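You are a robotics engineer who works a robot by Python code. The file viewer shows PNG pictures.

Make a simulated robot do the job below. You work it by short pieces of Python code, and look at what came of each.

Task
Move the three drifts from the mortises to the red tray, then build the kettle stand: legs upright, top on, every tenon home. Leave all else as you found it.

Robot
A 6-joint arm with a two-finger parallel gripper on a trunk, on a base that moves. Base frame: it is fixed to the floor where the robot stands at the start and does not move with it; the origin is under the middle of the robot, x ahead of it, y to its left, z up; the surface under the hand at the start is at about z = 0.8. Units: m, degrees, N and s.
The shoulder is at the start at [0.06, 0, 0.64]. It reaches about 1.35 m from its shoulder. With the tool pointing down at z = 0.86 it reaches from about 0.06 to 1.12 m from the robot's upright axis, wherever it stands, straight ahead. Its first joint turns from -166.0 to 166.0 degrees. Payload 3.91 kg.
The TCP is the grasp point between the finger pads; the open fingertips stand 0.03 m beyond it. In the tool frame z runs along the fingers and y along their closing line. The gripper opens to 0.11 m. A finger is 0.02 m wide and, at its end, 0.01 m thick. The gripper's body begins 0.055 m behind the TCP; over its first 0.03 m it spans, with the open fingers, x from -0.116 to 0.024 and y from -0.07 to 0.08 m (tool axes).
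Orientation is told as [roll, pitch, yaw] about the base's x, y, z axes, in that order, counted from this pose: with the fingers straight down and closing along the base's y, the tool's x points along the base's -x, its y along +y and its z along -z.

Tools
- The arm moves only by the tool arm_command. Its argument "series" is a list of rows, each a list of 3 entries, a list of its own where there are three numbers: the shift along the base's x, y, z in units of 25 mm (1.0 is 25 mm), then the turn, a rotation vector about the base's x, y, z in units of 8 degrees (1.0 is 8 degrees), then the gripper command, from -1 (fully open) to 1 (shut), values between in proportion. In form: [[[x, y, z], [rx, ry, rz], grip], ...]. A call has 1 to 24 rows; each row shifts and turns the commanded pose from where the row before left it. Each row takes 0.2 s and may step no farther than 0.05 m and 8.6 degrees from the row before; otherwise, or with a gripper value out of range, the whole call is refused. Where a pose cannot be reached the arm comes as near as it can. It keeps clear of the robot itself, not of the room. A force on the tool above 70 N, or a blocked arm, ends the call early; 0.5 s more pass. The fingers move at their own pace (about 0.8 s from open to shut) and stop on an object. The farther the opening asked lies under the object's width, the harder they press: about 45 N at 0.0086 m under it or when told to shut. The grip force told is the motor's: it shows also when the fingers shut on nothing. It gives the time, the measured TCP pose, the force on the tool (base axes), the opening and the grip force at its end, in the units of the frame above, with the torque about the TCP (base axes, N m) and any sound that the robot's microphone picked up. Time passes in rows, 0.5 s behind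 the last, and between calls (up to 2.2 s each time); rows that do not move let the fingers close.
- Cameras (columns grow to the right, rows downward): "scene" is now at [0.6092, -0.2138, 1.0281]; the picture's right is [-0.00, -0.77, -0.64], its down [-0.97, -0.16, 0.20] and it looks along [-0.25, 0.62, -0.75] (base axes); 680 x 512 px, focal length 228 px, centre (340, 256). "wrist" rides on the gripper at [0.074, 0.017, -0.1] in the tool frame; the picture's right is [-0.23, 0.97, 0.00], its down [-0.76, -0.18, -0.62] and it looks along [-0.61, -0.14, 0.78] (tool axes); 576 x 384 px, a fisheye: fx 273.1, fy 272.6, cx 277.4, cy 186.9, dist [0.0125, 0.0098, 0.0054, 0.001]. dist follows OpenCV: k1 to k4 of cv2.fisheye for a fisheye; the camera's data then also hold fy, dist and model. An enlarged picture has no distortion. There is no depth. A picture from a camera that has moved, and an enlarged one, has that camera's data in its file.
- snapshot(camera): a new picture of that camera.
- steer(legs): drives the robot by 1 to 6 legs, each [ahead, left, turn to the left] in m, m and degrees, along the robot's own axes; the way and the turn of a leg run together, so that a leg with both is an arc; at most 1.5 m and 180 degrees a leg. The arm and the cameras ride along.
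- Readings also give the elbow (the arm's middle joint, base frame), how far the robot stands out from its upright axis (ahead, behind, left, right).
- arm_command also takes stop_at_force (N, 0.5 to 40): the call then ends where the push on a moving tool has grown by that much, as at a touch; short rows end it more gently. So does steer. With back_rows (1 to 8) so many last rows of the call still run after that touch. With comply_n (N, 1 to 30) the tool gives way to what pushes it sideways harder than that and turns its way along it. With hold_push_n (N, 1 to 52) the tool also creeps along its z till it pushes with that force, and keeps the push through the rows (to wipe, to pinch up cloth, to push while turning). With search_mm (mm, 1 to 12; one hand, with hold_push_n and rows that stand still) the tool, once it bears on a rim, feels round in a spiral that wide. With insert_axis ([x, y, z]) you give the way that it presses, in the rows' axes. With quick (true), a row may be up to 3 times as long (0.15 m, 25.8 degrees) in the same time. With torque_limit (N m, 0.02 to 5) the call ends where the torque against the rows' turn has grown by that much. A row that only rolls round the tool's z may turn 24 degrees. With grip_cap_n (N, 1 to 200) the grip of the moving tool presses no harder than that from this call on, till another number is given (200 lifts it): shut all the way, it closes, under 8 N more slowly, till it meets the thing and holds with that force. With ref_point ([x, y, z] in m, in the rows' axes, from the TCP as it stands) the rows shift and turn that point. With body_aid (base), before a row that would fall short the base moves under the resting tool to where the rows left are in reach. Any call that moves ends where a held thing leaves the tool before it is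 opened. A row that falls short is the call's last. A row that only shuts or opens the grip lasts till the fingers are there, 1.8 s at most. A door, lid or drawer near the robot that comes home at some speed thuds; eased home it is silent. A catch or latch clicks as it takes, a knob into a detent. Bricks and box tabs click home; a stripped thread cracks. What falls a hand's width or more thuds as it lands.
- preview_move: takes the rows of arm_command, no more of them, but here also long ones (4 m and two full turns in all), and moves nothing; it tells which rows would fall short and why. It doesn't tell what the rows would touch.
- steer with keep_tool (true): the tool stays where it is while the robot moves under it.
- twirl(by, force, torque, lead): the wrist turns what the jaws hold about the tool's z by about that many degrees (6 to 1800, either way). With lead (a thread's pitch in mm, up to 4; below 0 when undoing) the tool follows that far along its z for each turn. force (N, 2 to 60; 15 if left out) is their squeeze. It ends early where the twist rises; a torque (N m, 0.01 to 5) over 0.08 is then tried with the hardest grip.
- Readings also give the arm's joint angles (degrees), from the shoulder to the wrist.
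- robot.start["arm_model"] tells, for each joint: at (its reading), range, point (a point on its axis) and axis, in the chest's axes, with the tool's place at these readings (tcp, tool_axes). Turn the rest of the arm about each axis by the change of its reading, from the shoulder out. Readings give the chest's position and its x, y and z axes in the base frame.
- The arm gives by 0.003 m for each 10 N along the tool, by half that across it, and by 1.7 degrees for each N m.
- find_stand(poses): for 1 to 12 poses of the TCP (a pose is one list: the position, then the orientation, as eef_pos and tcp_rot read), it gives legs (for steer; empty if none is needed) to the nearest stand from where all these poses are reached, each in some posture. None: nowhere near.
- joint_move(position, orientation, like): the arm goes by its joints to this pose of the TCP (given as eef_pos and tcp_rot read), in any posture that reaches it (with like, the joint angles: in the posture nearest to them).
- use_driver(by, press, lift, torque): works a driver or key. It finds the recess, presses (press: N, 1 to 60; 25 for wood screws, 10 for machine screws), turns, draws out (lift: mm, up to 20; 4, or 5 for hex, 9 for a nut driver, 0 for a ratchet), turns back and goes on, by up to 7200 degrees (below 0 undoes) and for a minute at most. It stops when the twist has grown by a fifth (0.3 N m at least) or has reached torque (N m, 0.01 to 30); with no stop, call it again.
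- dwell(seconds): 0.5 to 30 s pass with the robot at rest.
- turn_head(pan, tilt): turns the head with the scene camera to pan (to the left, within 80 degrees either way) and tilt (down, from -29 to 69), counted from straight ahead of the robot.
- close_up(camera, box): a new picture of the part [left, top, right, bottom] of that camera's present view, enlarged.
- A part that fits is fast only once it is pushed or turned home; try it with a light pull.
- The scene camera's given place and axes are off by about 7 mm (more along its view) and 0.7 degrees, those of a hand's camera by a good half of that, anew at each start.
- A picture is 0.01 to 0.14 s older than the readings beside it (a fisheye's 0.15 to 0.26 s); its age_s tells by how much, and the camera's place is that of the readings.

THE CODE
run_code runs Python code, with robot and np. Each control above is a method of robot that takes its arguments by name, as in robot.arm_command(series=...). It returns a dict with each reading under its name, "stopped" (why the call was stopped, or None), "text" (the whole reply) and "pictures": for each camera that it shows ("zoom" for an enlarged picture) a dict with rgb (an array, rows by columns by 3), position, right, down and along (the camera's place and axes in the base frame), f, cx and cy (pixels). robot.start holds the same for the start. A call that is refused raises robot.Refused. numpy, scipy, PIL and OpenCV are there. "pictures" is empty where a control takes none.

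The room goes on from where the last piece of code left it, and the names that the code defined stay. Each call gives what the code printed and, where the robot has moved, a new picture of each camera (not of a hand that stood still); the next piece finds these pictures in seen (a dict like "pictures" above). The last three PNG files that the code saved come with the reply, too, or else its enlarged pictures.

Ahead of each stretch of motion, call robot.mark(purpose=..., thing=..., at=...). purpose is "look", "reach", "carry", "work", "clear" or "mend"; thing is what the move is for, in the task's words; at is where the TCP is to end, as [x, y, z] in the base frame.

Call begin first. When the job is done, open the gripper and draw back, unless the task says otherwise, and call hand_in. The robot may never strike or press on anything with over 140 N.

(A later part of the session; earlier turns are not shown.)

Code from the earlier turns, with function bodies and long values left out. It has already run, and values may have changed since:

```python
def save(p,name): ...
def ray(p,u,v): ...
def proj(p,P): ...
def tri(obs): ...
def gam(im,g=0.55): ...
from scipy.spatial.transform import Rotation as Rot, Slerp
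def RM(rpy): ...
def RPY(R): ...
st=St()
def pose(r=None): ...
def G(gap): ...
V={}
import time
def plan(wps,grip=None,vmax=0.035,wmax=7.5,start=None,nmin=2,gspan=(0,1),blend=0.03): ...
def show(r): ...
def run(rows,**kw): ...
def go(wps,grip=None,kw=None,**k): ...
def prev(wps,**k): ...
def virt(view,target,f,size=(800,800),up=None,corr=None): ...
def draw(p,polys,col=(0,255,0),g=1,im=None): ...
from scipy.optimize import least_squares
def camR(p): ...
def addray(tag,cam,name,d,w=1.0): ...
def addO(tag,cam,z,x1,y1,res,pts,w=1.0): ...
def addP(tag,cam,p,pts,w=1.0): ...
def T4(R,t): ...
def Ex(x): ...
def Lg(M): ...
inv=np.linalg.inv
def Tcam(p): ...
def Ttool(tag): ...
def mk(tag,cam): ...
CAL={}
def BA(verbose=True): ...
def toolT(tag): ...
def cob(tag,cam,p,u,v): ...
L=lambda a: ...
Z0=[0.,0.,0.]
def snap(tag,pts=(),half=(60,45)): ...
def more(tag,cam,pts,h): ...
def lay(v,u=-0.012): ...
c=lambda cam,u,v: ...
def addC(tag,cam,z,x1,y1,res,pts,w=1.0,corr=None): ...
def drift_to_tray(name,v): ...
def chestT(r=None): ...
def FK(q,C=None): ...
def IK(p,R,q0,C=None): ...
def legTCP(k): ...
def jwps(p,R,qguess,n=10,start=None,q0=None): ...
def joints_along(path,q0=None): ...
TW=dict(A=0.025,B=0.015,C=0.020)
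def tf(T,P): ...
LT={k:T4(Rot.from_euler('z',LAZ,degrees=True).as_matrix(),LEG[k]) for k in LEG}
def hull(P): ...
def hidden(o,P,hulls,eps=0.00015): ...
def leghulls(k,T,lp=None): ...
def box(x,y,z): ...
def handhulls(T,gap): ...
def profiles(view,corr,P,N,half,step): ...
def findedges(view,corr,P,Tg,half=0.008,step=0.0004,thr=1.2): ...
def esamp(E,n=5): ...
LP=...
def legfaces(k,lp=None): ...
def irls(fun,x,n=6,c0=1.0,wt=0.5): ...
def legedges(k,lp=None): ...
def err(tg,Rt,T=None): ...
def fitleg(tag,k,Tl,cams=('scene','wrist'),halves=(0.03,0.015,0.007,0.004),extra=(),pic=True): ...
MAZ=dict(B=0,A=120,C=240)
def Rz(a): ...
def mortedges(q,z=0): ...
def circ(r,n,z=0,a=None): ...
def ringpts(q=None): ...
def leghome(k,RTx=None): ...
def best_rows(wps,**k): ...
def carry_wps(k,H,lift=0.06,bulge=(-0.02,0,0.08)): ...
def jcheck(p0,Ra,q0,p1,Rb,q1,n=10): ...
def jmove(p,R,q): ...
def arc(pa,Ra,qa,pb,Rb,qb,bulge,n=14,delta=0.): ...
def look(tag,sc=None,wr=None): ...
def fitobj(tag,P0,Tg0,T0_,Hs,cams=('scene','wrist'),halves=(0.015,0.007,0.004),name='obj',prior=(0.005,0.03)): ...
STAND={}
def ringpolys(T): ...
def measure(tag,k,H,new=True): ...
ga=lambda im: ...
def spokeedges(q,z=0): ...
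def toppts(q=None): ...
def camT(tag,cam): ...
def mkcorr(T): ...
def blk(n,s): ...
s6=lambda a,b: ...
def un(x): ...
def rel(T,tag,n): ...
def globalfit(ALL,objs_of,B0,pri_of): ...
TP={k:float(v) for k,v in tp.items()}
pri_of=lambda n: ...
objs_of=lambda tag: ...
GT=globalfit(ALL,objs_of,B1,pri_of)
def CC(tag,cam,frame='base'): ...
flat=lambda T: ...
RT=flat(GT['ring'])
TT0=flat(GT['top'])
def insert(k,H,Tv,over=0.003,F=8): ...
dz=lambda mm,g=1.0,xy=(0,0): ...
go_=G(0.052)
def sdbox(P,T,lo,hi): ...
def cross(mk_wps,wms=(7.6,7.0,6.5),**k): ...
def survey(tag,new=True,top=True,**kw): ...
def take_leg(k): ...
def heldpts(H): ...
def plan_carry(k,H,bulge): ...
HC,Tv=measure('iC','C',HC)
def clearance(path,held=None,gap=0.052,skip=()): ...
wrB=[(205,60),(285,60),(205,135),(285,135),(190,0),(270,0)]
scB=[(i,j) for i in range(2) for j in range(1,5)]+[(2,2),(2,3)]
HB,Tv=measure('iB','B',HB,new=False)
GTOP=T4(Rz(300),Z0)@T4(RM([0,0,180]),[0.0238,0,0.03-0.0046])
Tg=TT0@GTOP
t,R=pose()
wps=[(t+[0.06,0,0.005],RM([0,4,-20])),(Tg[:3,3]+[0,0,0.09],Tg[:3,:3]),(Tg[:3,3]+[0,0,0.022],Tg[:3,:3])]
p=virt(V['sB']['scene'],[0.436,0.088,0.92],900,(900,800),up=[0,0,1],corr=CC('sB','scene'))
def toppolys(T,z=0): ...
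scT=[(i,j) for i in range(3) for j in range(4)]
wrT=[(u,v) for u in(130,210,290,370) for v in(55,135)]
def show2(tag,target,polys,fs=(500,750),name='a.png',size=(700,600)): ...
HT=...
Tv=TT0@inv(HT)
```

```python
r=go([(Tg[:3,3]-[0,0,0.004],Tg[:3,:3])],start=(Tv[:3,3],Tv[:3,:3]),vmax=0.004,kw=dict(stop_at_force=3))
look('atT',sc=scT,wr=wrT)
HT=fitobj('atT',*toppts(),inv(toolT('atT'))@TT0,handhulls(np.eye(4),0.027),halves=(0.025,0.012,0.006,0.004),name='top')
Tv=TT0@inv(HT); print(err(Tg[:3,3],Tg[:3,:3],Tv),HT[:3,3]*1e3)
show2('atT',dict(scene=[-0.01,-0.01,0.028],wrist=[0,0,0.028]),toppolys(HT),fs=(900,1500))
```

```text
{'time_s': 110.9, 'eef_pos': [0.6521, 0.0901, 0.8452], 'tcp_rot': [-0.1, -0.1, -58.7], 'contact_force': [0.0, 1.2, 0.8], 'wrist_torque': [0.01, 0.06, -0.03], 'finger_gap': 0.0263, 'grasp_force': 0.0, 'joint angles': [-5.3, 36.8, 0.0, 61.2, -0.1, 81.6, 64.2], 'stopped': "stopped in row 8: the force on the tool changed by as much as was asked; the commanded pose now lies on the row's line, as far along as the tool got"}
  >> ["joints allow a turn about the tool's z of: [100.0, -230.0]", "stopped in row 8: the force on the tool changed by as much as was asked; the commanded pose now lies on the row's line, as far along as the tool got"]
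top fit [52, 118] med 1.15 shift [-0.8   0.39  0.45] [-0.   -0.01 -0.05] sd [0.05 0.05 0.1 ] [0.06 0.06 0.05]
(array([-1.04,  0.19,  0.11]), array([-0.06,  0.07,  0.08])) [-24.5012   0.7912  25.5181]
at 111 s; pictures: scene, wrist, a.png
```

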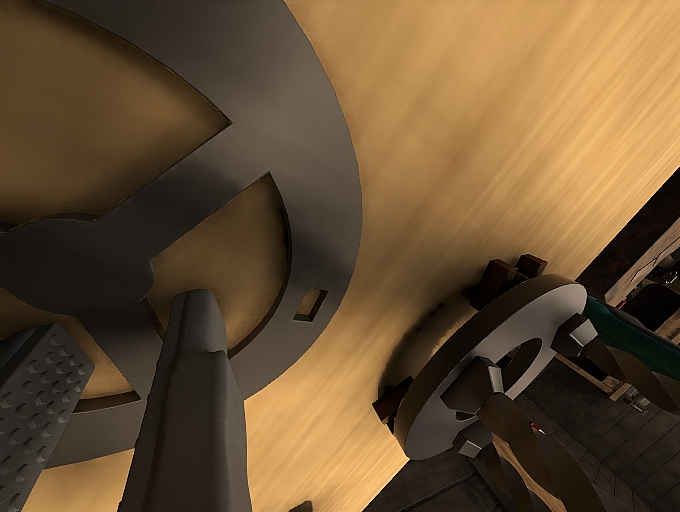

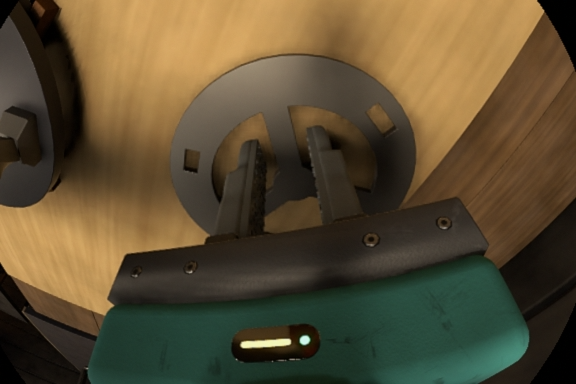

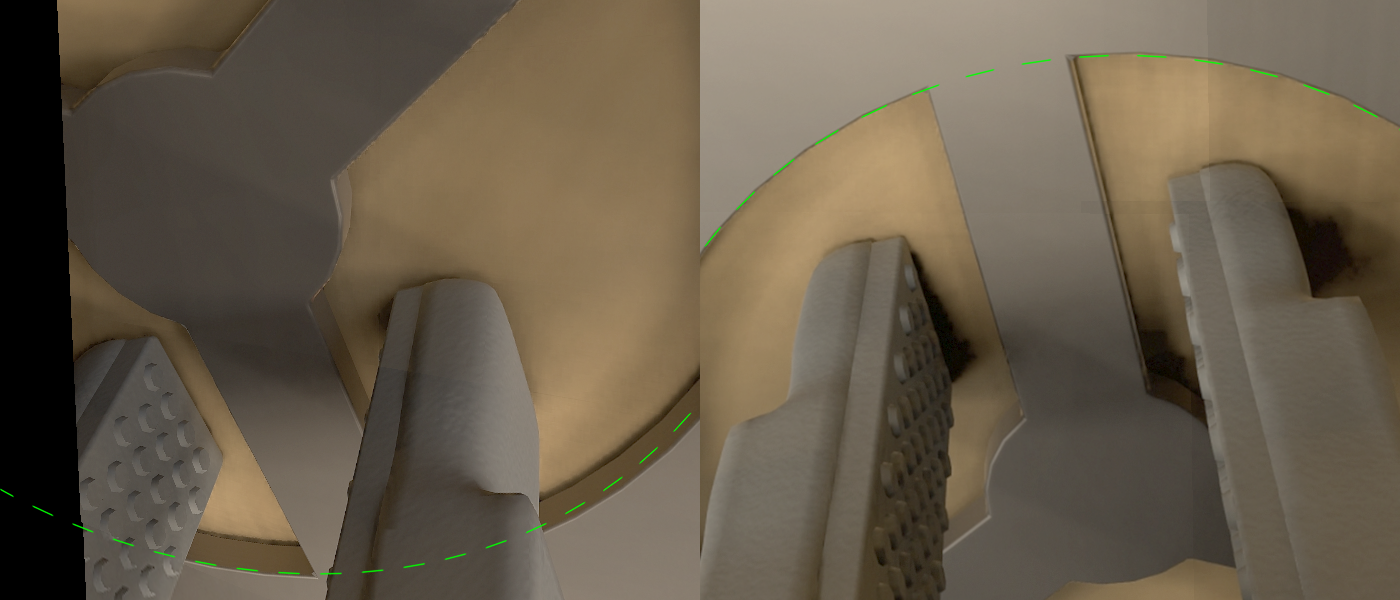

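```python
r=run([dz(0,G(0.02)),dz(0,1.0)])
assert 0.011<r['finger_gap']<0.016
THome=RT@T4(np.eye(3),[0,0,2*LP['sh']+0.0046])
robot.mark(purpose='carry',thing='top onto the legs',at=L((THome@inv(HT))[:3,3]))
r=run([dz(0),dz(3),dz(6),dz(10),dz(10),dz(6)])
def fittop(tag,H,prior=(0.003,0.05),halves=(0.03,0.015,0.007,0.004),extra=()):
    H=fitobj(tag,*toppts(),H,handhulls(np.eye(4),V[tag]['r']['finger_gap'])+list(extra),halves=halves,name='top',prior=prior); print('top in tool',H[:3,3]*1e3,'normal',np.degrees(H[:2,2])); return H
look('upT',sc=scT,wr=wrT); HT1=fittop('upT',HT)
show2('upT',dict(scene=[-0.02,-0.03,0.03],wrist=[0,0,0.03]),toppolys(HT1),fs=(400,700))
```

```text
{'time_s': 111.9, 'eef_pos': [0.6521, 0.09, 0.8452], 'tcp_rot': [0.0, 0.0, -58.6], 'contact_force': [-0.2, 1.6, 1.6], 'wrist_torque': [-0.04, 0.11, -0.04], 'finger_gap': 0.0137, 'grasp_force': 44.7, 'joint angles': [-5.3, 36.8, 0.0, 61.2, 0.0, 81.7, 64.2], 'stopped': None}
  >> ['mean force: [-0.07, 0.64, 1.4]', "joints allow a turn about the tool's z of: [100.0, -230.0]"]
{'time_s': 113.6, 'eef_pos': [0.6522, 0.0911, 0.8788], 'tcp_rot': [-0.1, 0.2, -58.8], 'contact_force': [-0.6, -0.4, -4.5], 'wrist_torque': [0.12, 0.07, 0.01], 'finger_gap': 0.0137, 'grasp_force': 45.7, 'joint angles': [-5.3, 36.7, 0.0, 57.7, 0.1, 85.4, 64.2], 'stopped': None}
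  >> ["joints allow a turn about the tool's z of: [100.0, -230.0]"]
top fit [64, 111] med 1.06 shift [ 0.48 -0.02  0.5 ] [ 0.41 -0.1  -0.33] sd [0.07 0.06 0.12] [0.14 0.12 0.09]
top in tool [-24.2423   0.3886  25.0142] normal [0.2904 0.202 ]
at 114 s; pictures: scene, wrist, a.png
```

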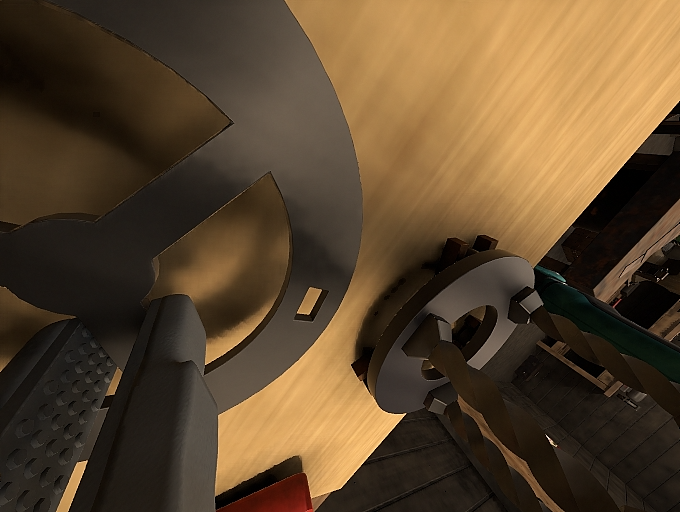

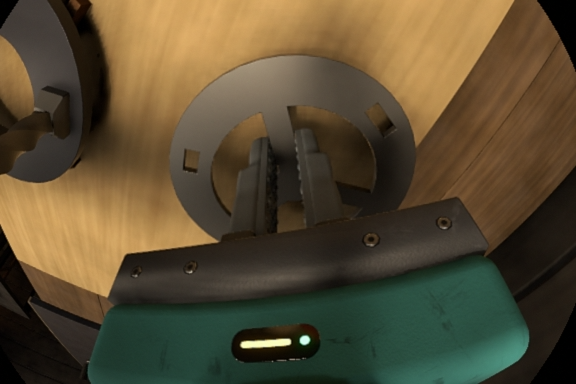

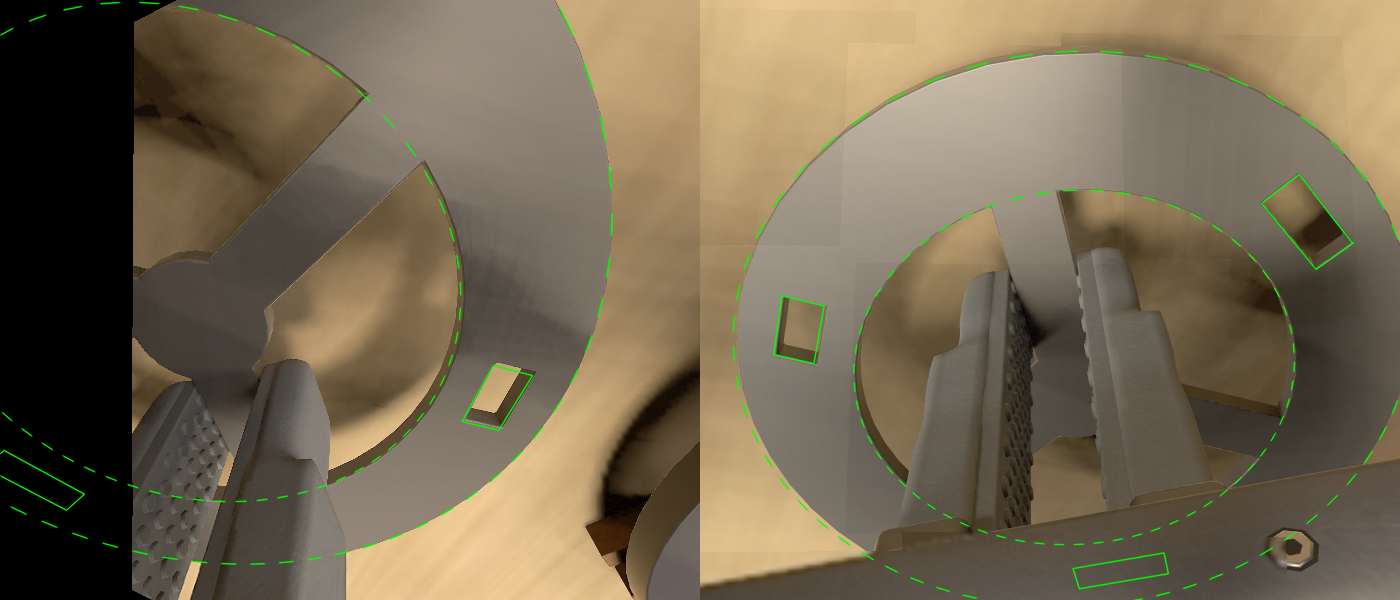

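```python
Hn=HT.copy(); Hn[:3,3]=HT1[:3,3]; Th=THome@inv(Hn); print(Th[:3,3],RPY(Th[:3,:3]))
t,R=pose()
wps=[(np.r_[t[:2]-[0.005,0],1.04],RM([0,0,10])),(np.r_[Th[:2,3]+[0.01,0],1.04],RM([0,0,108])),(Th[:3,3]+[0,0,0.019],Th[:3,:3])]
rows=plan(wps,wmax=8.4); print(len(rows),robot.preview_move(series=rows[:24])['text'])
held=[(p_,0.003) for p_ in tf(Hn,np.vstack([circ(0.079,36,-0.002)[0],circ(0.06,36,-0.002)[0]]))]
cl=clearance(st.path[:-2],held=held,gap=0.014); print(cl); assert min(v[0] for v in cl.values())>0.015
r=run(rows)
```

```text
[0.4461 0.0659 0.9857] [ -0.0913  -0.0106 113.7282]
23 every row is in reach
{'table': (0.053, 'held', 0), 'board': (0.041, 'held', 0), 'ring': (0.07, 'held', 0), 'A': (0.04, 'held', 20), 'B': (0.04, 'held', 20), 'C': (0.04, 'held', 20)}
{'time_s': 118.7, 'eef_pos': [0.4451, 0.0658, 1.0053], 'tcp_rot': [-0.2, 0.1, 113.7], 'contact_force': [0.6, -0.2, -3.6], 'wrist_torque': [-0.12, -0.03, 0.0], 'finger_gap': 0.0137, 'grasp_force': 45.5, 'joint angles': [-4.9, 13.6, 0.0, 80.3, -0.1, 85.7, -108.5], 'stopped': None}
  >> ["joints allow a turn about the tool's z of: [280.0, -60.0]"]
at 119 s; pictures: scene, wrist
```

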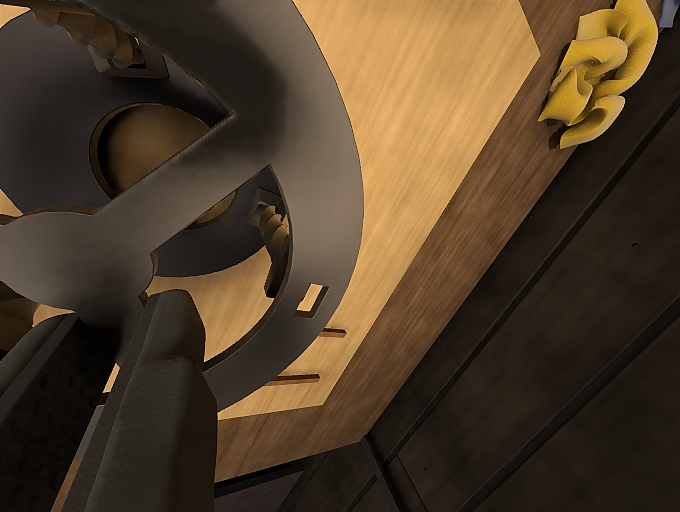

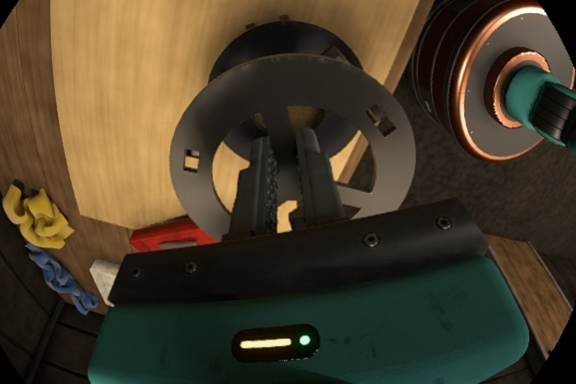

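```python
def tophulls(T):
    H=[]
    for a in np.arange(0,360,15): H.append(hull(tf(T,[Rz(b)@np.array([r_,0,z_]) for b in(a,a+15) for r_ in(0.0518,0.0795) for z_ in(0,-0.0047)])))
    for a in(60,180,300): H.append(hull(tf(T@T4(Rz(a),Z0),box((0,.055),(-.007,.007),(-.0047,0)))))
    H.append(hull(tf(T,np.vstack([circ(.0142,12,0)[0],circ(.0142,12,-.0047)[0]]))))
    return H
def toppts(q=None):
    q=q or TP; win=np.radians(np.concatenate([a+np.linspace(-48,48,15) for a in(0,120,240)]))
    A=[esamp(mortedges(q),13),circ(q['ro'],81),circ(q['ri']+0.0002,0,a=win),esamp(spokeedges(q),12)]
    return np.vstack([a[0] for a in A]),np.vstack([a[1] for a in A])
def mcen(k,z=0): return Rz(MAZ[k])@np.array([TP['rm'],0,z])
def measure_top(tag,H,new=True):
    if new:
        look(tag,sc=scT,wr=wrT+[(195,5),(280,5)])
        more(tag,'wrist',[tf(H,mcen(k)) for k in 'BC'],32); more(tag,'scene',[tf(H,mcen('B'))],43)
    H=fittop(tag,H,halves=(0.015,0.007,0.004)); Tt=toolT(tag)
    Hs=handhulls(np.eye(4),V[tag]['r']['finger_gap'])+tophulls(H)+sum([leghulls(j,inv(Tt)@leghome(j)) for j in 'ABC'],[])
    Tr=fitobj(tag,*ringpts(),inv(Tt)@RT,Hs,name='ring'); Tv=RT@inv(Tr); Tl=Tv@H
    for k in 'ABC': print(k,'mortise - home',np.round((tf(Tl,mcen(k))-tf(THome,mcen(k)))*1e3,2))
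    print('centre',np.round((Tl[:3,3]-THome[:3,3])*1e3,2),'rot',np.round(Rot.from_matrix(Tl[:3,:3]@THome[:3,:3].T).as_rotvec(degrees=True),2))
    ims=[];raw=[]
    for cam,k,f in(('scene','B',2000),('wrist','B',3200),('wrist','C',2600)):
        p=virt(V[tag][cam],tf(H,mcen(k,-0.003)),f,(480,480),corr=CC(tag,cam,'tool'))
        ims.append(draw(p,list(tf(inv(Tv)@leghome(k),legedges(k)[-20:])),col=(255,0,255),im=draw(p,list(tf(H,mortedges(TP))),g=0.6))); raw.append(gam(p['rgb'],0.6))
    save(np.vstack([np.hstack(ims),np.hstack(raw)]),'a.png')
    return H,Tv
HT2,Tv=measure_top('hT',HT1)
```

```text
top fit [73, 194] med 0.66 shift [-0.45  0.17 -0.3 ] [ 0.62 -0.09  0.05] sd [0.05 0.04 0.12] [0.19 0.11 0.07]
top in tool [-24.6184   0.6856  25.3175] normal [0.7753 0.5932]
ring fit [50, 58] med 0.72 shift [-0.85 -1.48 -2.4 ] [ 0.   -0.01 -0.  ] sd [0.11 0.1  0.23] [0.07 0.07 0.07]
A mortise - home [ 0.1   0.97 21.97]
B mortise - home [-0.27  0.48 21.78]
C mortise - home [-0.51  1.06 20.25]
centre [-0.22  0.84 21.33] rot [ 0.83 -0.49 -0.31]
at 119 s; pictures: a.png
```

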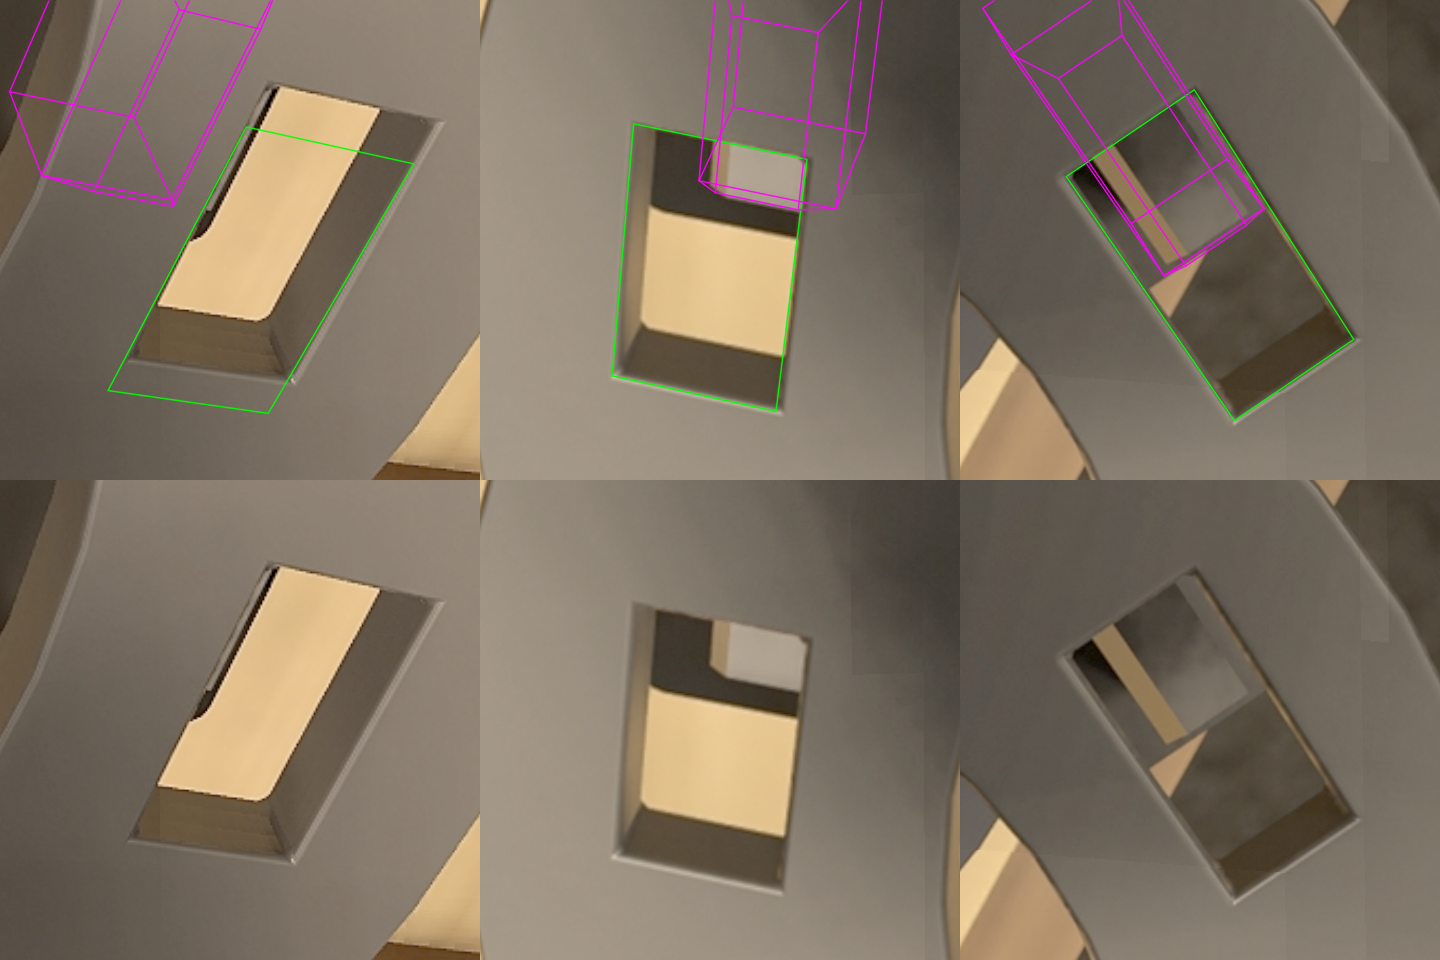

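```python
picks=[('scene','B',2000,[(270,83),(444,121),(293,381),(129,360)]),('wrist','B',3200,[(153,123),(331,159),(302,413),(133,376)]),('wrist','C',2600,[(236,89),(398,340),(275,422),(102,177)])]
cor=mortedges(dict(TP,dw=TP['dw']+0.0001,th=TP['th']+0.0001))[:,0]; dat=[]
for cam,k,f,uv in picks:
    p=virt(V['hT'][cam],tf(HT2,mcen(k,-0.003)),f,(480,480),corr=CC('hT',cam,'tool')); pr=proj(p,tf(HT2,cor))
    for u in uv: dat.append((p,int(np.nanargmin(np.linalg.norm(pr-u,axis=1))),np.array(u)+.5))
for j in range(4,8):
    o=[(p,*u) for p,i,u in dat if i==j]; X,e=tri(o); print(j,X*1e3,np.round(e,4),tf(HT,cor[j])*1e3,tf(HT2,cor[j])*1e3)
def rs(x):
    T=HT2@Ex(x); return np.concatenate([proj(p,tf(T,cor[i]))-u for p,i,u in dat]+[x[3:]/0.01])
s=least_squares(rs,np.zeros(6),x_scale=0.001); HT3=HT2@Ex(s.x); print(np.round(s.fun,1),HT3[:3,3]*1e3,np.degrees(HT3[:2,2]))
show2('hT',dict(scene=[-0.035,-0.035,0.03],wrist=[0,0,0.03]),toppolys(HT3)+list(tf(HT3,spokeedges(TP))),fs=(600,1000),size=(1000,800),name='b.png')
```

```text
4 [  2.5208 -64.7802  26.579 ] [0.0006 0.0006] [  3.3107 -63.4178  25.6153] [  3.5096 -63.385   25.0346]
5 [ 16.7356 -56.4425  26.6587] [0.0005 0.0005] [ 17.3487 -55.2881  25.5998] [ 17.5057 -55.1881  25.3089]
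6 [ 12.1376 -48.2957  26.5401] [0.0005 0.0005] [ 12.7279 -47.309   25.5879] [ 12.8457 -47.2319  25.3283]
7 [ -2.1631 -56.576   26.5248] [0.0006 0.0006] [ -1.3101 -55.4387  25.6035] [ -1.1504 -55.4288  25.054 ]
[-15.4   4.6 -20.2  -1.   -8.3  -1.5  -6.2   1.8 -10.6   5.7 -14.5   5.6  -8.3   1.6  -3.8   2.2  -9.8  -2.7   1.3   2.9  -0.7   5.4  -9.5   0.3  -2.2   3.2   2.1] [-24.2773   0.2068  24.5056] [ 0.6042 -1.6277]
at 119 s; pictures: b.png
```

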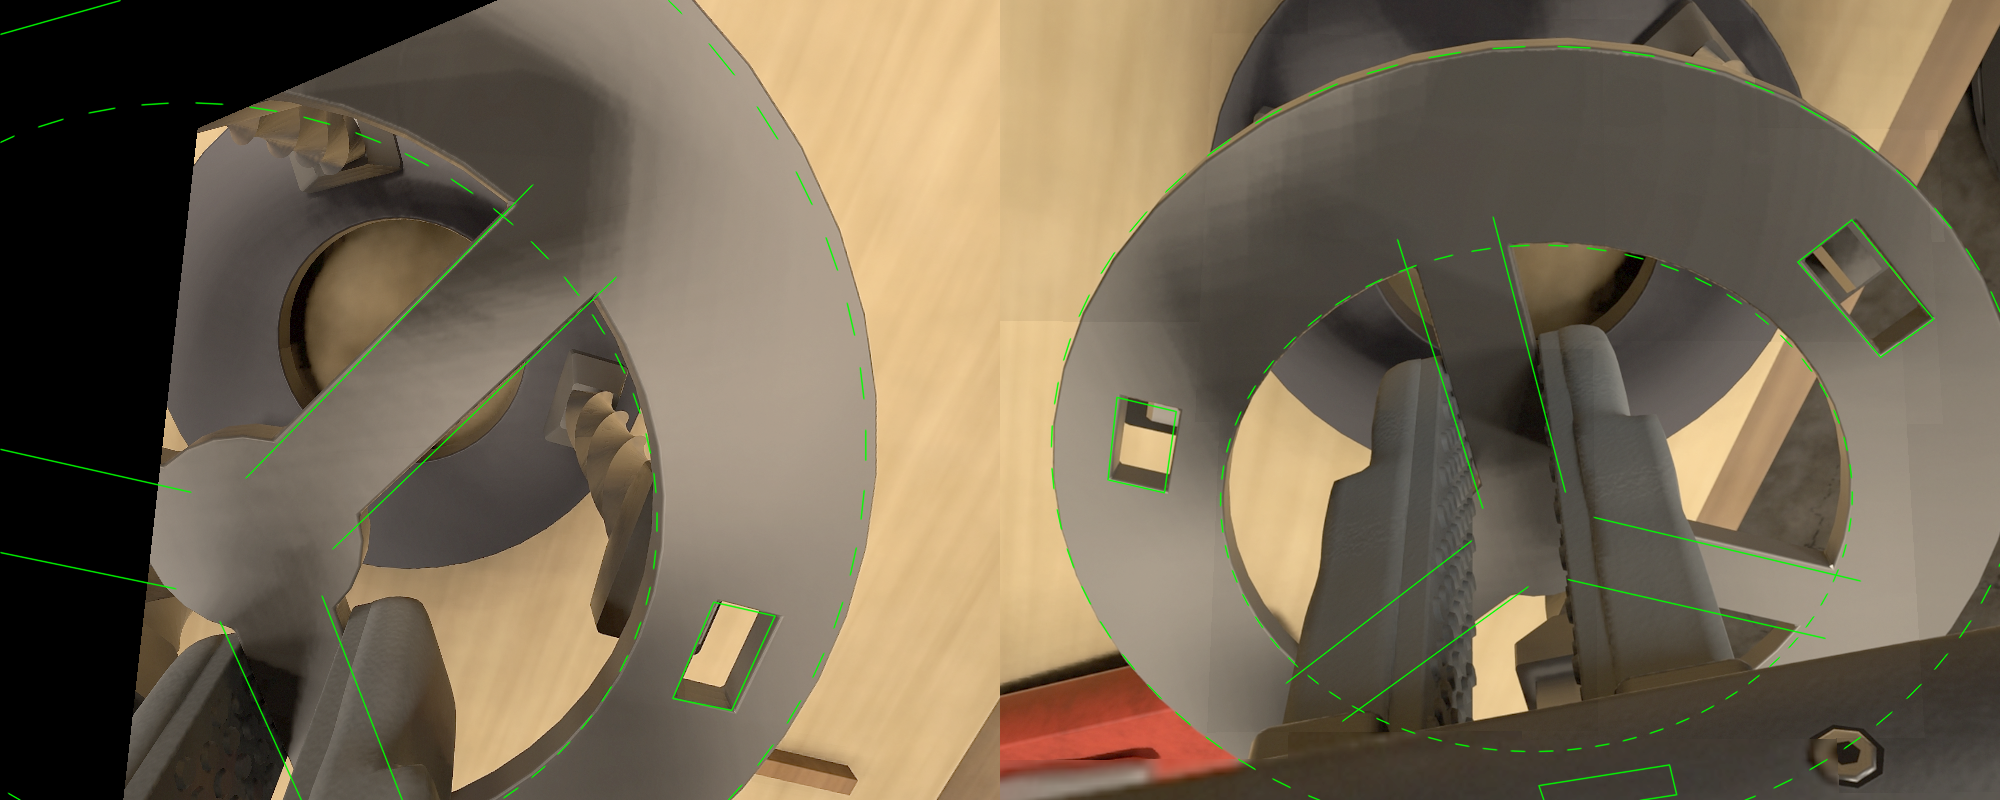

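```python
PIV=np.array([-0.08,0,-0.13])
def wob(C,w):
    Rw=Rot.from_rotvec(np.array([1.,0,0])*w[0]+C[:3,0]*w[1]).as_matrix(); return T4(Rw,PIV-Rw@PIV)@C
def kind(n): return 'ring' if n.startswith('ring') else 'top' if n.endswith('top') else n[-1]
def gfit(tags,objs_of,B0,pri_of,halves=(0.0025,0.0012,0.0007),W0=None,quiet=()):
    blocks={}; pri=[]
    def blk(n,s): blocks[n]=slice(len(pri),len(pri)+len(s)); pri.extend(s)
    for n in B0: blk(n,pri_of(n))
    for t_ in tags: blk('wob'+t_,[np.radians(0.3)]*2)
    PK=dict(ring=ringpts(),top=toppts(),**{k:esamp(legedges(k),5) for k in 'ABC'})
    def un(x):
        T={n:B0[n]@Ex(x[blocks[n]]) for n in B0}
        for t_ in tags: T[t_,'wrist']=T['w']; T[t_,'scene']=wob(T[mk(t_,'scene')],x[blocks['wob'+t_]])
        return T
    rel=lambda T,tag,n: T[n] if n[0]=='H' else inv(T[tag])@T[n]
    x=np.zeros(len(pri)); pri=np.array(pri)
    for t_,w in (W0 or {}).items(): x[blocks['wob'+t_]]=w
    for hm in halves:
        T=un(x); data=[]
        for tag in tags:
            objs=objs_of(tag); Tr=rel(T,tag,objs[0])
            Hs=handhulls(np.eye(4),V[tag]['r']['finger_gap'])+[hull(box((-.03,.025),(-.07,.07),(-.2,-.07)))]+sum([leghulls(n[-1],rel(T,tag,n)) for n in objs[2:]],[])
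            Hs+=[hull(tf(inv(T[tag])@LT['B'],box((-.09,.3),(-.1,.5),(-.05,-.0105)))),hull(tf(Tr,np.vstack([circ(0.085,16,-0.0005)[0],circ(0.085,16,-0.03)[0]])))]
            dk={'tray1':'AC','g3':'C'}.get(tag,'ABC' if tag in('start','pre1','pre1b','g1') else '')
            Hs+=[hull(tf(Tr@T4(Rz(MAZ[k]),Z0),box((.058,.072),(-TW[k]/2-.002,TW[k]/2+.002),(-.002,.062)))) for k in dk]
            Ht=tophulls(rel(T,tag,objs[1])) if objs[1]!='top' else []
            for cam in('scene','wrist'):
                if not V[tag][cam]['tiles']: continue
                Cc=T[tag,cam]; cr=mkcorr(Cc)
                for n in objs:
                    M=rel(T,tag,n); P=tf(M,PK[kind(n)][0]); Tg_=PK[kind(n)][1]@M[:3,:3].T; idx=np.where(~hidden(Cc[:3,3],P,Hs+(Ht if n!=objs[1] else [])))[0]
                    if len(idx)==0: continue
                    dist=np.median(np.linalg.norm(P[idx]-Cc[:3,3],axis=1))
                    N,ok,off=findedges(V[tag][cam],cr,P[idx],Tg_[idx],max(hm/dist,0.003))
                    if ok.sum()>5: data.append((tag,cam,n,idx[ok],N[ok]@Cc[:3,:3]))
        def res(x):
            T=un(x); r=[]
            for tag,cam,n,idx,N in data:
                D=tf(inv(T[tag,cam])@rel(T,tag,n),PK[kind(n)][0][idx]); r.append((D*N).sum(1)/np.maximum(np.linalg.norm(D,axis=1),0.15)/0.001)
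            return np.concatenate(r),x/pri
        x,e,sd=irls(res,x,n=4,wt=0.4,c0=max(1,hm*1500)); print(hm,len(e),np.median(abs(e)))
    for n,sl in blocks.items():
        if n in quiet or n.startswith('wob'): continue
        y=x[sl]; print(n,np.round(y[:3]*1e3,2),np.round(np.degrees(y[3:]),2),('wob '+str(np.round(np.degrees(x[blocks['wob'+n]]),2))) if n in tags else 'sd '+str(np.round(np.r_[sd[sl][:3]*1e3,np.degrees(sd[sl][3:])],2)))
    i=0; o=[]
    for tag,cam,n,idx,N in data:
        m=np.median(abs(e[i:i+len(idx)])); i+=len(idx)
        if m>0.9 or tag==tags[-1]: o.append('%s/%s/%s:%d:%.2f'%(tag,cam[0],n,len(idx),m))
    print(' '.join(o)); return un(x)
tags=['start','pre1b','g1','g3','back','preA','hA','sA','hC','sC','hB','sB','preT','atT','upT','hT']
OB={'hA':['top','HhA','B','C'],'sA':['top','SA','B','C'],'hC':['top','SA','B','HhC'],'sC':['top','SA','B','SC'],'hB':['top','SA','HhB','SC'],'sB':['top','SA','SB','SC'],'preT':['top','SA','SB','SC'],'atT':['top','SA','SB','SC'],'upT':['H1top','SA','SB','SC'],'hT':['H2top','SA','SB','SC']}
objs_of=lambda tag:['ring0' if tag in('start','pre1b','g1','g3') else 'ring']+OB.get(tag,['top','A','B','C'])
B2={n:GT[n] for n in('w','s0','s1','ring','ring0','top','A','B','C','HhA')}
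sv=CAL['T']; CAL['T']={}
for t_ in tags: B2[t_]=toolT(t_)
CAL['T']=sv
Hn=HT.copy(); Hn[:3,3]=[-0.0245,0.0006,0.0255]
B2.update(HhC=HC,HhB=HB,H1top=Hn,H2top=Hn,**{'S'+k:leghome(k) for k in 'ABC'})
def pri_of(n):
    if n in('w','s0','s1'): return s6(0.001,0.25)
    if n in tags: return s6(0.0005,0.08)
    if n in('ring','ring0','top'): return s6(0.003,0.05)[:5]+[0.02]
    if n[0]=='S': return [0.001]*3+[0.02,0.003,0.003]
    return s6(0.003,1)
t0=time.time(); GT2=gfit(tags,objs_of,B2,pri_of,halves=(0.003,0.002,0.0012,0.0007)); print(time.time()-t0)
```

```text
0.003 14868 0.6182773856694683
0.002 14916 0.5024346064848821
0.0012 14929 0.44251549244530625
0.0007 14910 0.39871570986865734
w [-0.57  0.16  0.3 ] [0.01 0.01 0.07] sd [0.2  0.22 0.22 0.03 0.03 0.04]
s0 [ 0.53  0.01 -0.19] [ 0.02 -0.05  0.  ] sd [0.51 0.45 0.29 0.19 0.18 0.06]
s1 [-0.04 -0.    0.13] [ 0.1  -0.02  0.03] sd [0.23 0.23 0.22 0.08 0.07 0.05]
ring [ 0.18 -0.57 -0.09] [-0.02 -0.01  0.03] sd [0.16 0.18 0.24 0.04 0.04 0.09]
ring0 [ 0.24 -0.39 -0.02] [-0.   -0.03  0.03] sd [0.18 0.2  0.26 0.04 0.04 1.15]
top [-0.06  0.79  0.14] [-0.01  0.02 -0.06] sd [0.17 0.21 0.27 0.04 0.04 0.06]
A [ 0.05 -0.47 -0.1 ] [-0.17  0.   -0.07] sd [0.18 0.19 0.25 0.16 0.05 0.05]
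B [ 0.01 -0.42 -0.08] [ 0.02 -0.01 -0.15] sd [0.19 0.2  0.26 0.18 0.05 0.05]
C [-0.01 -0.46 -0.1 ] [-0.06 -0.03 -0.13] sd [0.22 0.21 0.27 0.19 0.05 0.06]
HhA [ 0.52 -0.28  0.51] [-0.19 -0.18  0.29] sd [0.27 0.18 0.18 0.28 0.08 0.07]
start [ 0.18 -0.59 -0.49] [-0.06 -0.03 -0.06] wob [0.01 0.04]
pre1b [-0.12 -0.41 -0.29] [0.02 0.02 0.04] wob [0.06 0.01]
g1 [ 0.07  0.07 -0.58] [-0.03  0.01  0.09] wob [ 0.08 -0.  ]
g3 [0.4  0.41 0.17] [ 0.01 -0.06  0.03] wob [ 0.09 -0.06]
back [ 0.02 -0.5  -0.41] [ 0.11 -0.04 -0.07] wob [-0.06 -0.12]
preA [0.08 0.78 0.37] [-0.14  0.08 -0.02] wob [ 0.23 -0.01]
hA [ 0.2  -0.01  0.16] [-0.02  0.01 -0.02] wob [-0.04  0.16]
sA [-0.26  0.02  0.38] [ 0.04 -0.04  0.01] wob [-0.11  0.11]
hC [-0.63  0.24  0.58] [-0.06 -0.11 -0.02] wob [ 0.12 -0.22]
sC [0.26 0.29 0.39] [0.02 0.   0.02] wob [ 0.07 -0.07]
hB [0.02 0.3  0.25] [-0.04 -0.04  0.02] wob [0.07 0.01]
sB [-0.34  0.29  1.38] [-0.02  0.24 -0.02] wob [ 0.09 -0.03]
preT [-0.1   0.17 -0.72] [ 0.07 -0.03 -0.01] wob [-0.12  0.25]
atT [ 0.47 -0.38 -0.24] [ 0.03 -0.01 -0.01] wob [-0.17  0.23]
upT [-0.01 -0.37 -0.55] [ 0.04  0.05 -0.02] wob [-0.12  0.19]
hT [-0.26 -0.66 -0.32] [ 0.01 -0.05  0.05] wob [-0.2  -0.32]
HhC [-0.41 -0.53 -0.75] [-0.    0.67 -0.02] sd [0.27 0.18 0.18 0.29 0.08 0.07]
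HhB [ 0.1  -0.44  0.15] [-0.37  0.    0.05] sd [0.26 0.18 0.18 0.31 0.08 0.06]
H1top [ 0.45  0.57 -0.39] [-0.12  0.16  0.01] sd [0.18 0.18 0.28 0.15 0.13 0.08]
H2top [ 0.33  0.52 -0.48] [-0.1  -0.13 -0.03] sd [0.18 0.17 0.27 0.14 0.11 0.08]
SA [ 0.27 -0.05  0.82] [ 0.02 -0.06  0.04] sd [0.26 0.19 0.19 0.22 0.07 0.06]
SB [-0.06 -0.87  0.12] [0.12 0.22 0.07] sd [0.27 0.18 0.17 0.26 0.07 0.07]
SC [ 0.1  -0.85 -0.78] [-0.04 -0.    0.04] sd [0.26 0.18 0.18 0.22 0.06 0.06]
preA/w/A:97:0.91 hA/s/HhA:93:1.13 hC/s/HhC:96:1.09 sC/w/ring:140:1.06 sC/w/SC:185:1.03 hB/w/SA:15:1.32 sB/s/top:71:1.02 sB/s/SC:102:0.93 sB/w/ring:105:1.11 sB/w/SB:185:0.98 sB/w/SC:152:2.50 preT/s/SB:7:2.48 hT/s/ring:63:0.68 hT/s/H2top:120:0.71 hT/s/SA:33:1.00 hT/s/SB:62:0.84 hT/w/ring:61:0.73 hT/w/H2top:205:0.38 hT/w/SA:18:2.60 hT/w/SC:21:1.68
23.78120732307434
at 119 s; pictures: none, as the robot has not moved
```

```python
CAL['C']={m:GT2[m] for m in('w','s0','s1')}; CAL['V']={k:v for k,v in GT2.items() if isinstance(k,tuple)}
def CC(tag,cam,frame='base'): return mkcorr((toolT(tag) if frame=='base' else np.eye(4))@CAL['V'].get((tag,cam),CAL['C'][mk(tag,cam)]))
for t_ in tags: CAL['T'][t_]=GT2[t_]
RT=flat(GT2['ring']); THome=RT@T4(np.eye(3),[0,0,2*LP['sh']+0.0046]); SL={k:GT2['S'+k] for k in 'ABC'}
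def report_top(tag,Tv,H,S_):
    Tl=Tv@H
    for k in 'ABC': print(k,'mortise - tenon',np.round((tf(Tl,mcen(k))-tf(S_[k],[-.0596,0,0]))*1e3,2),' - nominal',np.round((tf(Tl,mcen(k))-tf(THome,mcen(k)))*1e3,2))
    print('centre',np.round((Tl[:3,3]-THome[:3,3])*1e3,2),'rot',np.round(Rot.from_matrix(Tl[:3,:3]@THome[:3,:3].T).as_rotvec(degrees=True),2))
    ims=[];raw=[]
    for cam,k,f in(('scene','B',1500),('wrist','B',2800),('wrist','C',2200)):
        p=virt(V[tag][cam],tf(H,mcen(k,-0.003)),f,(480,480),corr=CC(tag,cam,'tool'))
        ims.append(draw(p,list(tf(inv(Tv)@S_[k],legedges(k)[-16:])),col=(255,0,255),im=draw(p,list(tf(H,mortedges(TP))),g=0.6))); raw.append(gam(p['rgb'],0.6))
    save(np.vstack([np.hstack(ims),np.hstack(raw)]),'a.png')
HT2=GT2['H2top']; Tv=GT2['hT']; report_top('hT',Tv,HT2,SL)
```

```text
A mortise - tenon [-0.28  1.08 18.54]  - nominal [-0.19  1.03 18.34]
B mortise - tenon [-0.56  1.25 18.94]  - nominal [-0.36  0.81 19.07]
C mortise - tenon [-0.52  1.69 18.75]  - nominal [-0.46  1.06 18.72]
centre [-0.34  0.97 18.71] rot [-0.22 -0.3  -0.14]
at 119 s; pictures: a.png
```

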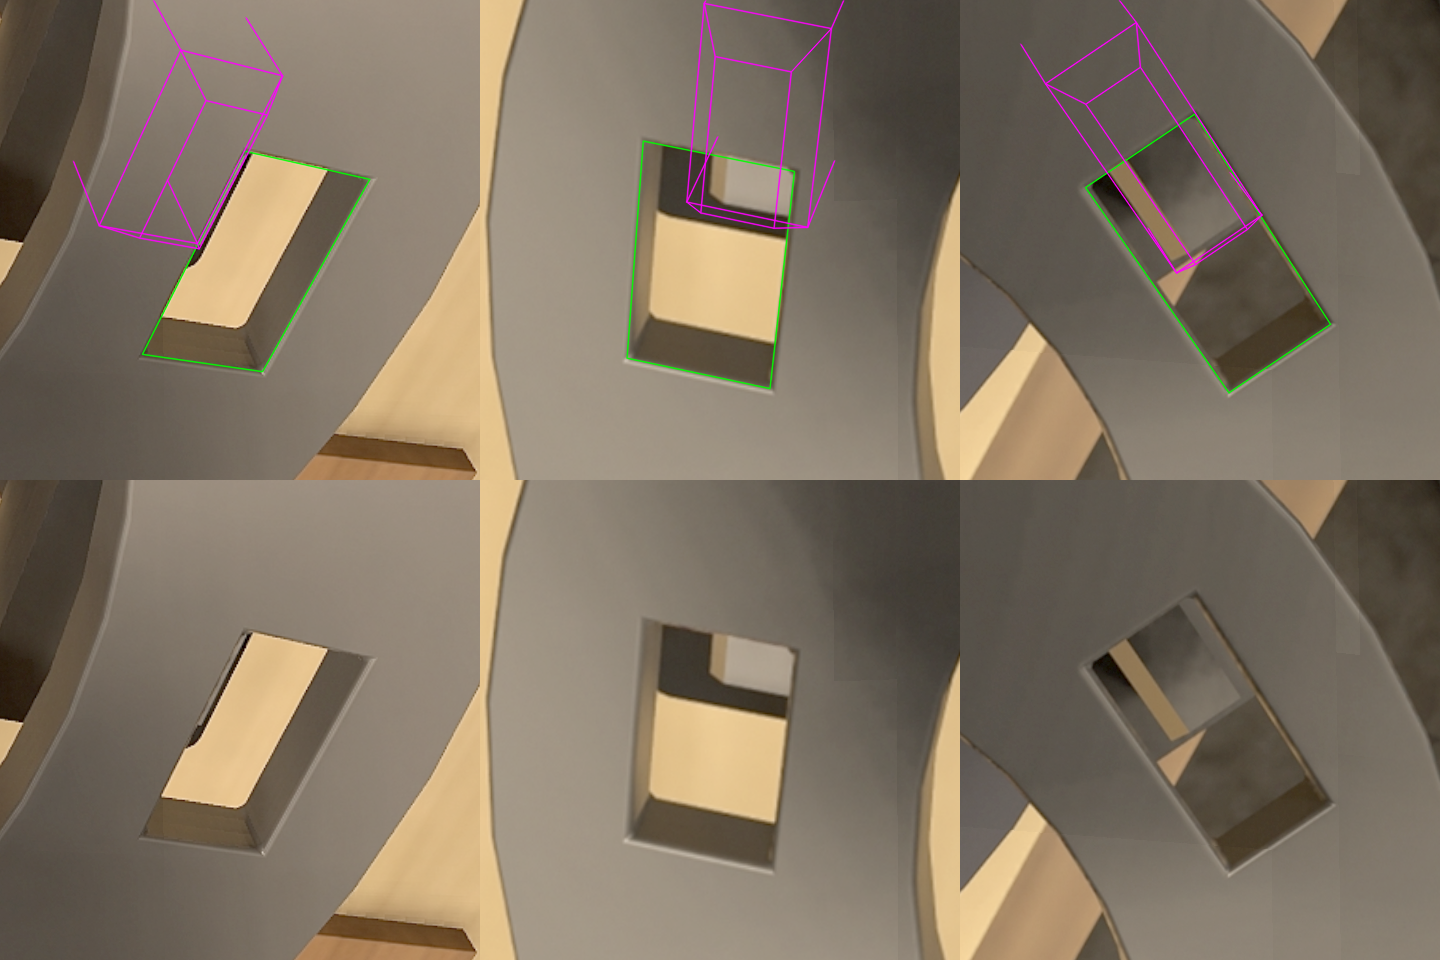

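```python
ims=[]
for cam,k,f in(('scene','B',1800),('wrist','B',4500),('wrist','C',3600)):
    p=virt(V['hT'][cam],tf(HT2,mcen(k,-0.003))+(np.array([-.006,.008,0]) if cam=='scene' else 0),f,(640,700),corr=CC('hT',cam,'tool'))
    ims.append(draw(p,list(tf(inv(Tv)@SL[k],legedges(k)[-38:])),col=(255,0,255),g=0.6))
save(np.hstack(ims),'a.png')
for k,f,uv in(('B',2800,[(245,203)]),('C',2200,[(230,251),(281,218)])):
    p=virt(V['hT']['wrist'],tf(HT2,mcen(k,-0.003)),f,(480,480),corr=CC('hT','wrist','tool'))
    tipc=tf(SL[k],legfaces(k)[3][2])
    for u in uv:
        o,dd=ray(p,*u); o=tf(Tv,o); dd=Tv[:3,:3]@dd
        for dzz in (0,-0.001,-0.002):
            X=o+dd*(tipc[0,2]+dzz-o[2])/dd[2]; j=np.linalg.norm(tipc-X,axis=1).argmin(); print(k,u,dzz,(X-tipc[j])*1e3)
print([(round(p['f']),p['cx'],p['cy'],p['position'],p['age_s']) for p in V['hT']['wrist']['tiles'][-3:]],V['hT']['wrist']['full']['position'])
```

```text
B (245, 203) 0 [-1.6244 -0.9638  0.    ]
B (245, 203) -0.001 [-1.3575 -0.2896 -1.    ]
B (245, 203) -0.002 [-1.0906  0.3845 -2.    ]
C (230, 251) 0 [ 0.9034 -0.9579  0.    ]
C (230, 251) -0.001 [ 0.4162 -0.5886 -1.    ]
C (230, 251) -0.002 [-0.0711 -0.2194 -2.    ]
C (281, 218) 0 [ 0.9078 -0.7642  0.0002]
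C (281, 218) -0.001 [ 0.4008 -0.4206 -0.9998]
C (281, 218) -0.002 [-0.1062 -0.077  -1.9998]
[(1121, 22.6, 922.8, array([ 0.4584, -0.0095,  1.1044]), 0.224), (1396, -460.4, 1272.4, array([ 0.4584, -0.0095,  1.1044]), 0.224), (1527, -453.7, 1237.2, array([ 0.4584, -0.0095,  1.1044]), 0.224)] [ 0.4584 -0.0095  1.1044]
at 119 s; pictures: a.png
```

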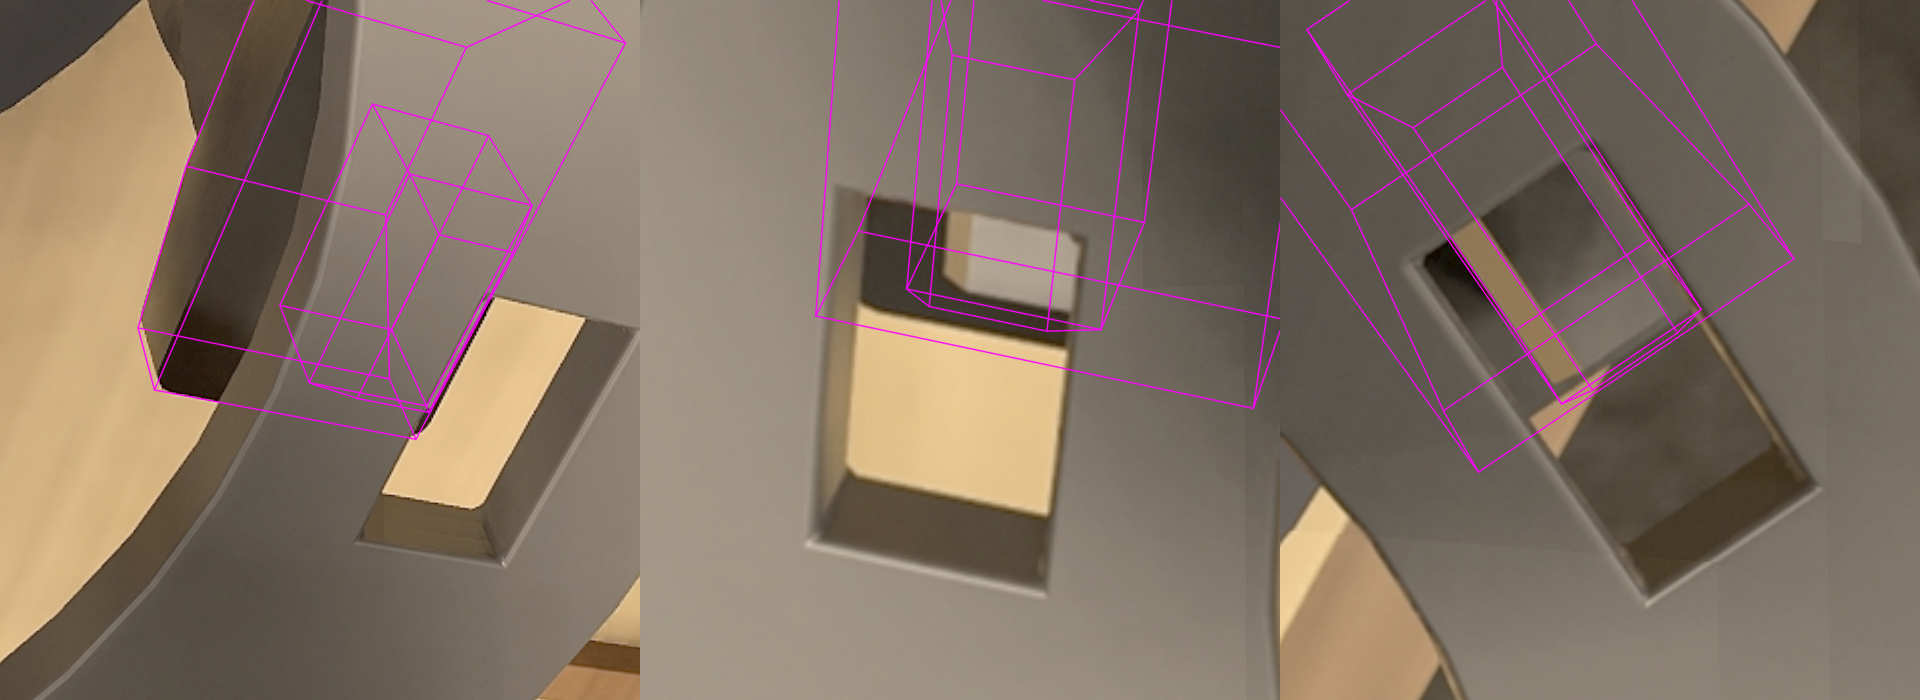

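```python
r=robot.dwell(seconds=0.5); st.r=r; show(r)
def measure_top(tag,H,W=None):
    look(tag,sc=scT,wr=wrT+[(195,5),(280,5)])
    more(tag,'wrist',[tf(H,mcen(k)) for k in 'BC'],32); more(tag,'scene',[tf(H,mcen('B'))],43)
    B={'w':CAL['C']['w'],'s1':CAL['C']['s1'],'ring':RT,'Htop':H,tag:toolT(tag),**{'S'+k:SL[k] for k in 'ABC'}}
    pr=lambda n: s6(1e-5,1e-3) if n in('w','s1','ring') else s6(0.0008,0.08) if n==tag else [0.0001,0.0002,0.0002,0.005,0.002,0.002] if n[0]=='S' else s6(0.002,1)
    T=gfit([tag],lambda t_:['ring','Htop','SA','SB','SC'],B,pr,halves=(0.002,0.0012,0.0007),quiet=('w','s1','ring'),W0={tag:np.radians([-0.2,-0.3])})
    CAL['V'].update({k:v for k,v in T.items() if isinstance(k,tuple)}); CAL['T'][tag]=T[tag]
    report_top(tag,T[tag],T['Htop'],{k:T['S'+k] for k in 'ABC'}); return T
TM=measure_top('hT2',HT2)
```

```text
{'time_s': 119.2, 'eef_pos': [0.4438, 0.0658, 1.0053], 'tcp_rot': [0.0, -0.1, 113.6], 'contact_force': [1.1, 0.1, -5.0], 'wrist_torque': [-0.15, -0.03, -0.02], 'finger_gap': 0.0137, 'grasp_force': 44.9, 'joint angles': [-4.9, 13.6, 0.0, 80.2, 0.1, 85.9, -108.6], 'stopped': None}
  >> ['mean force: [0.13, -0.01, -4.66]']
0.002 593 0.8266262626817921
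0.0012 589 0.7155916261292992
0.0007 588 0.5721844998142767
Htop [0.04 0.06 0.02] [-0.    0.16  0.09] sd [0.06 0.06 0.11 0.15 0.11 0.07]
hT2 [ 0.74 -0.44  0.28] [ 0.03  0.02 -0.01] wob [-0.12 -0.21]
SA [0.   0.16 0.14] [ 0.02  0.01 -0.02] sd [0.1  0.14 0.14 0.26 0.1  0.1 ]
SB [ 0.02  0.05 -0.13] [-0.02 -0.05 -0.02] sd [0.1  0.15 0.13 0.25 0.09 0.1 ]
SC [ 0.   -0.05  0.  ] [ 0.   -0.01 -0.01] sd [0.1  0.18 0.17 0.28 0.11 0.11]
hT2/s/ring:62:0.97 hT2/s/Htop:120:1.05 hT2/s/SA:35:0.73 hT2/s/SB:55:0.96 hT2/w/ring:63:0.55 hT2/w/Htop:204:0.38 hT2/w/SA:22:0.49 hT2/w/SB:6:1.16 hT2/w/SC:21:1.61
A mortise - tenon [-1.06  0.99 18.74]  - nominal [-0.74  0.86 18.54]
B mortise - tenon [-0.77  1.21 18.42]  - nominal [-0.74  0.86 18.53]
C mortise - tenon [-0.82  1.53 18.69]  - nominal [-0.74  0.86 18.66]
centre [-0.74  0.86 18.58] rot [-0.06  0.05 -0.  ]
at 119 s; pictures: scene, wrist, a.png
```

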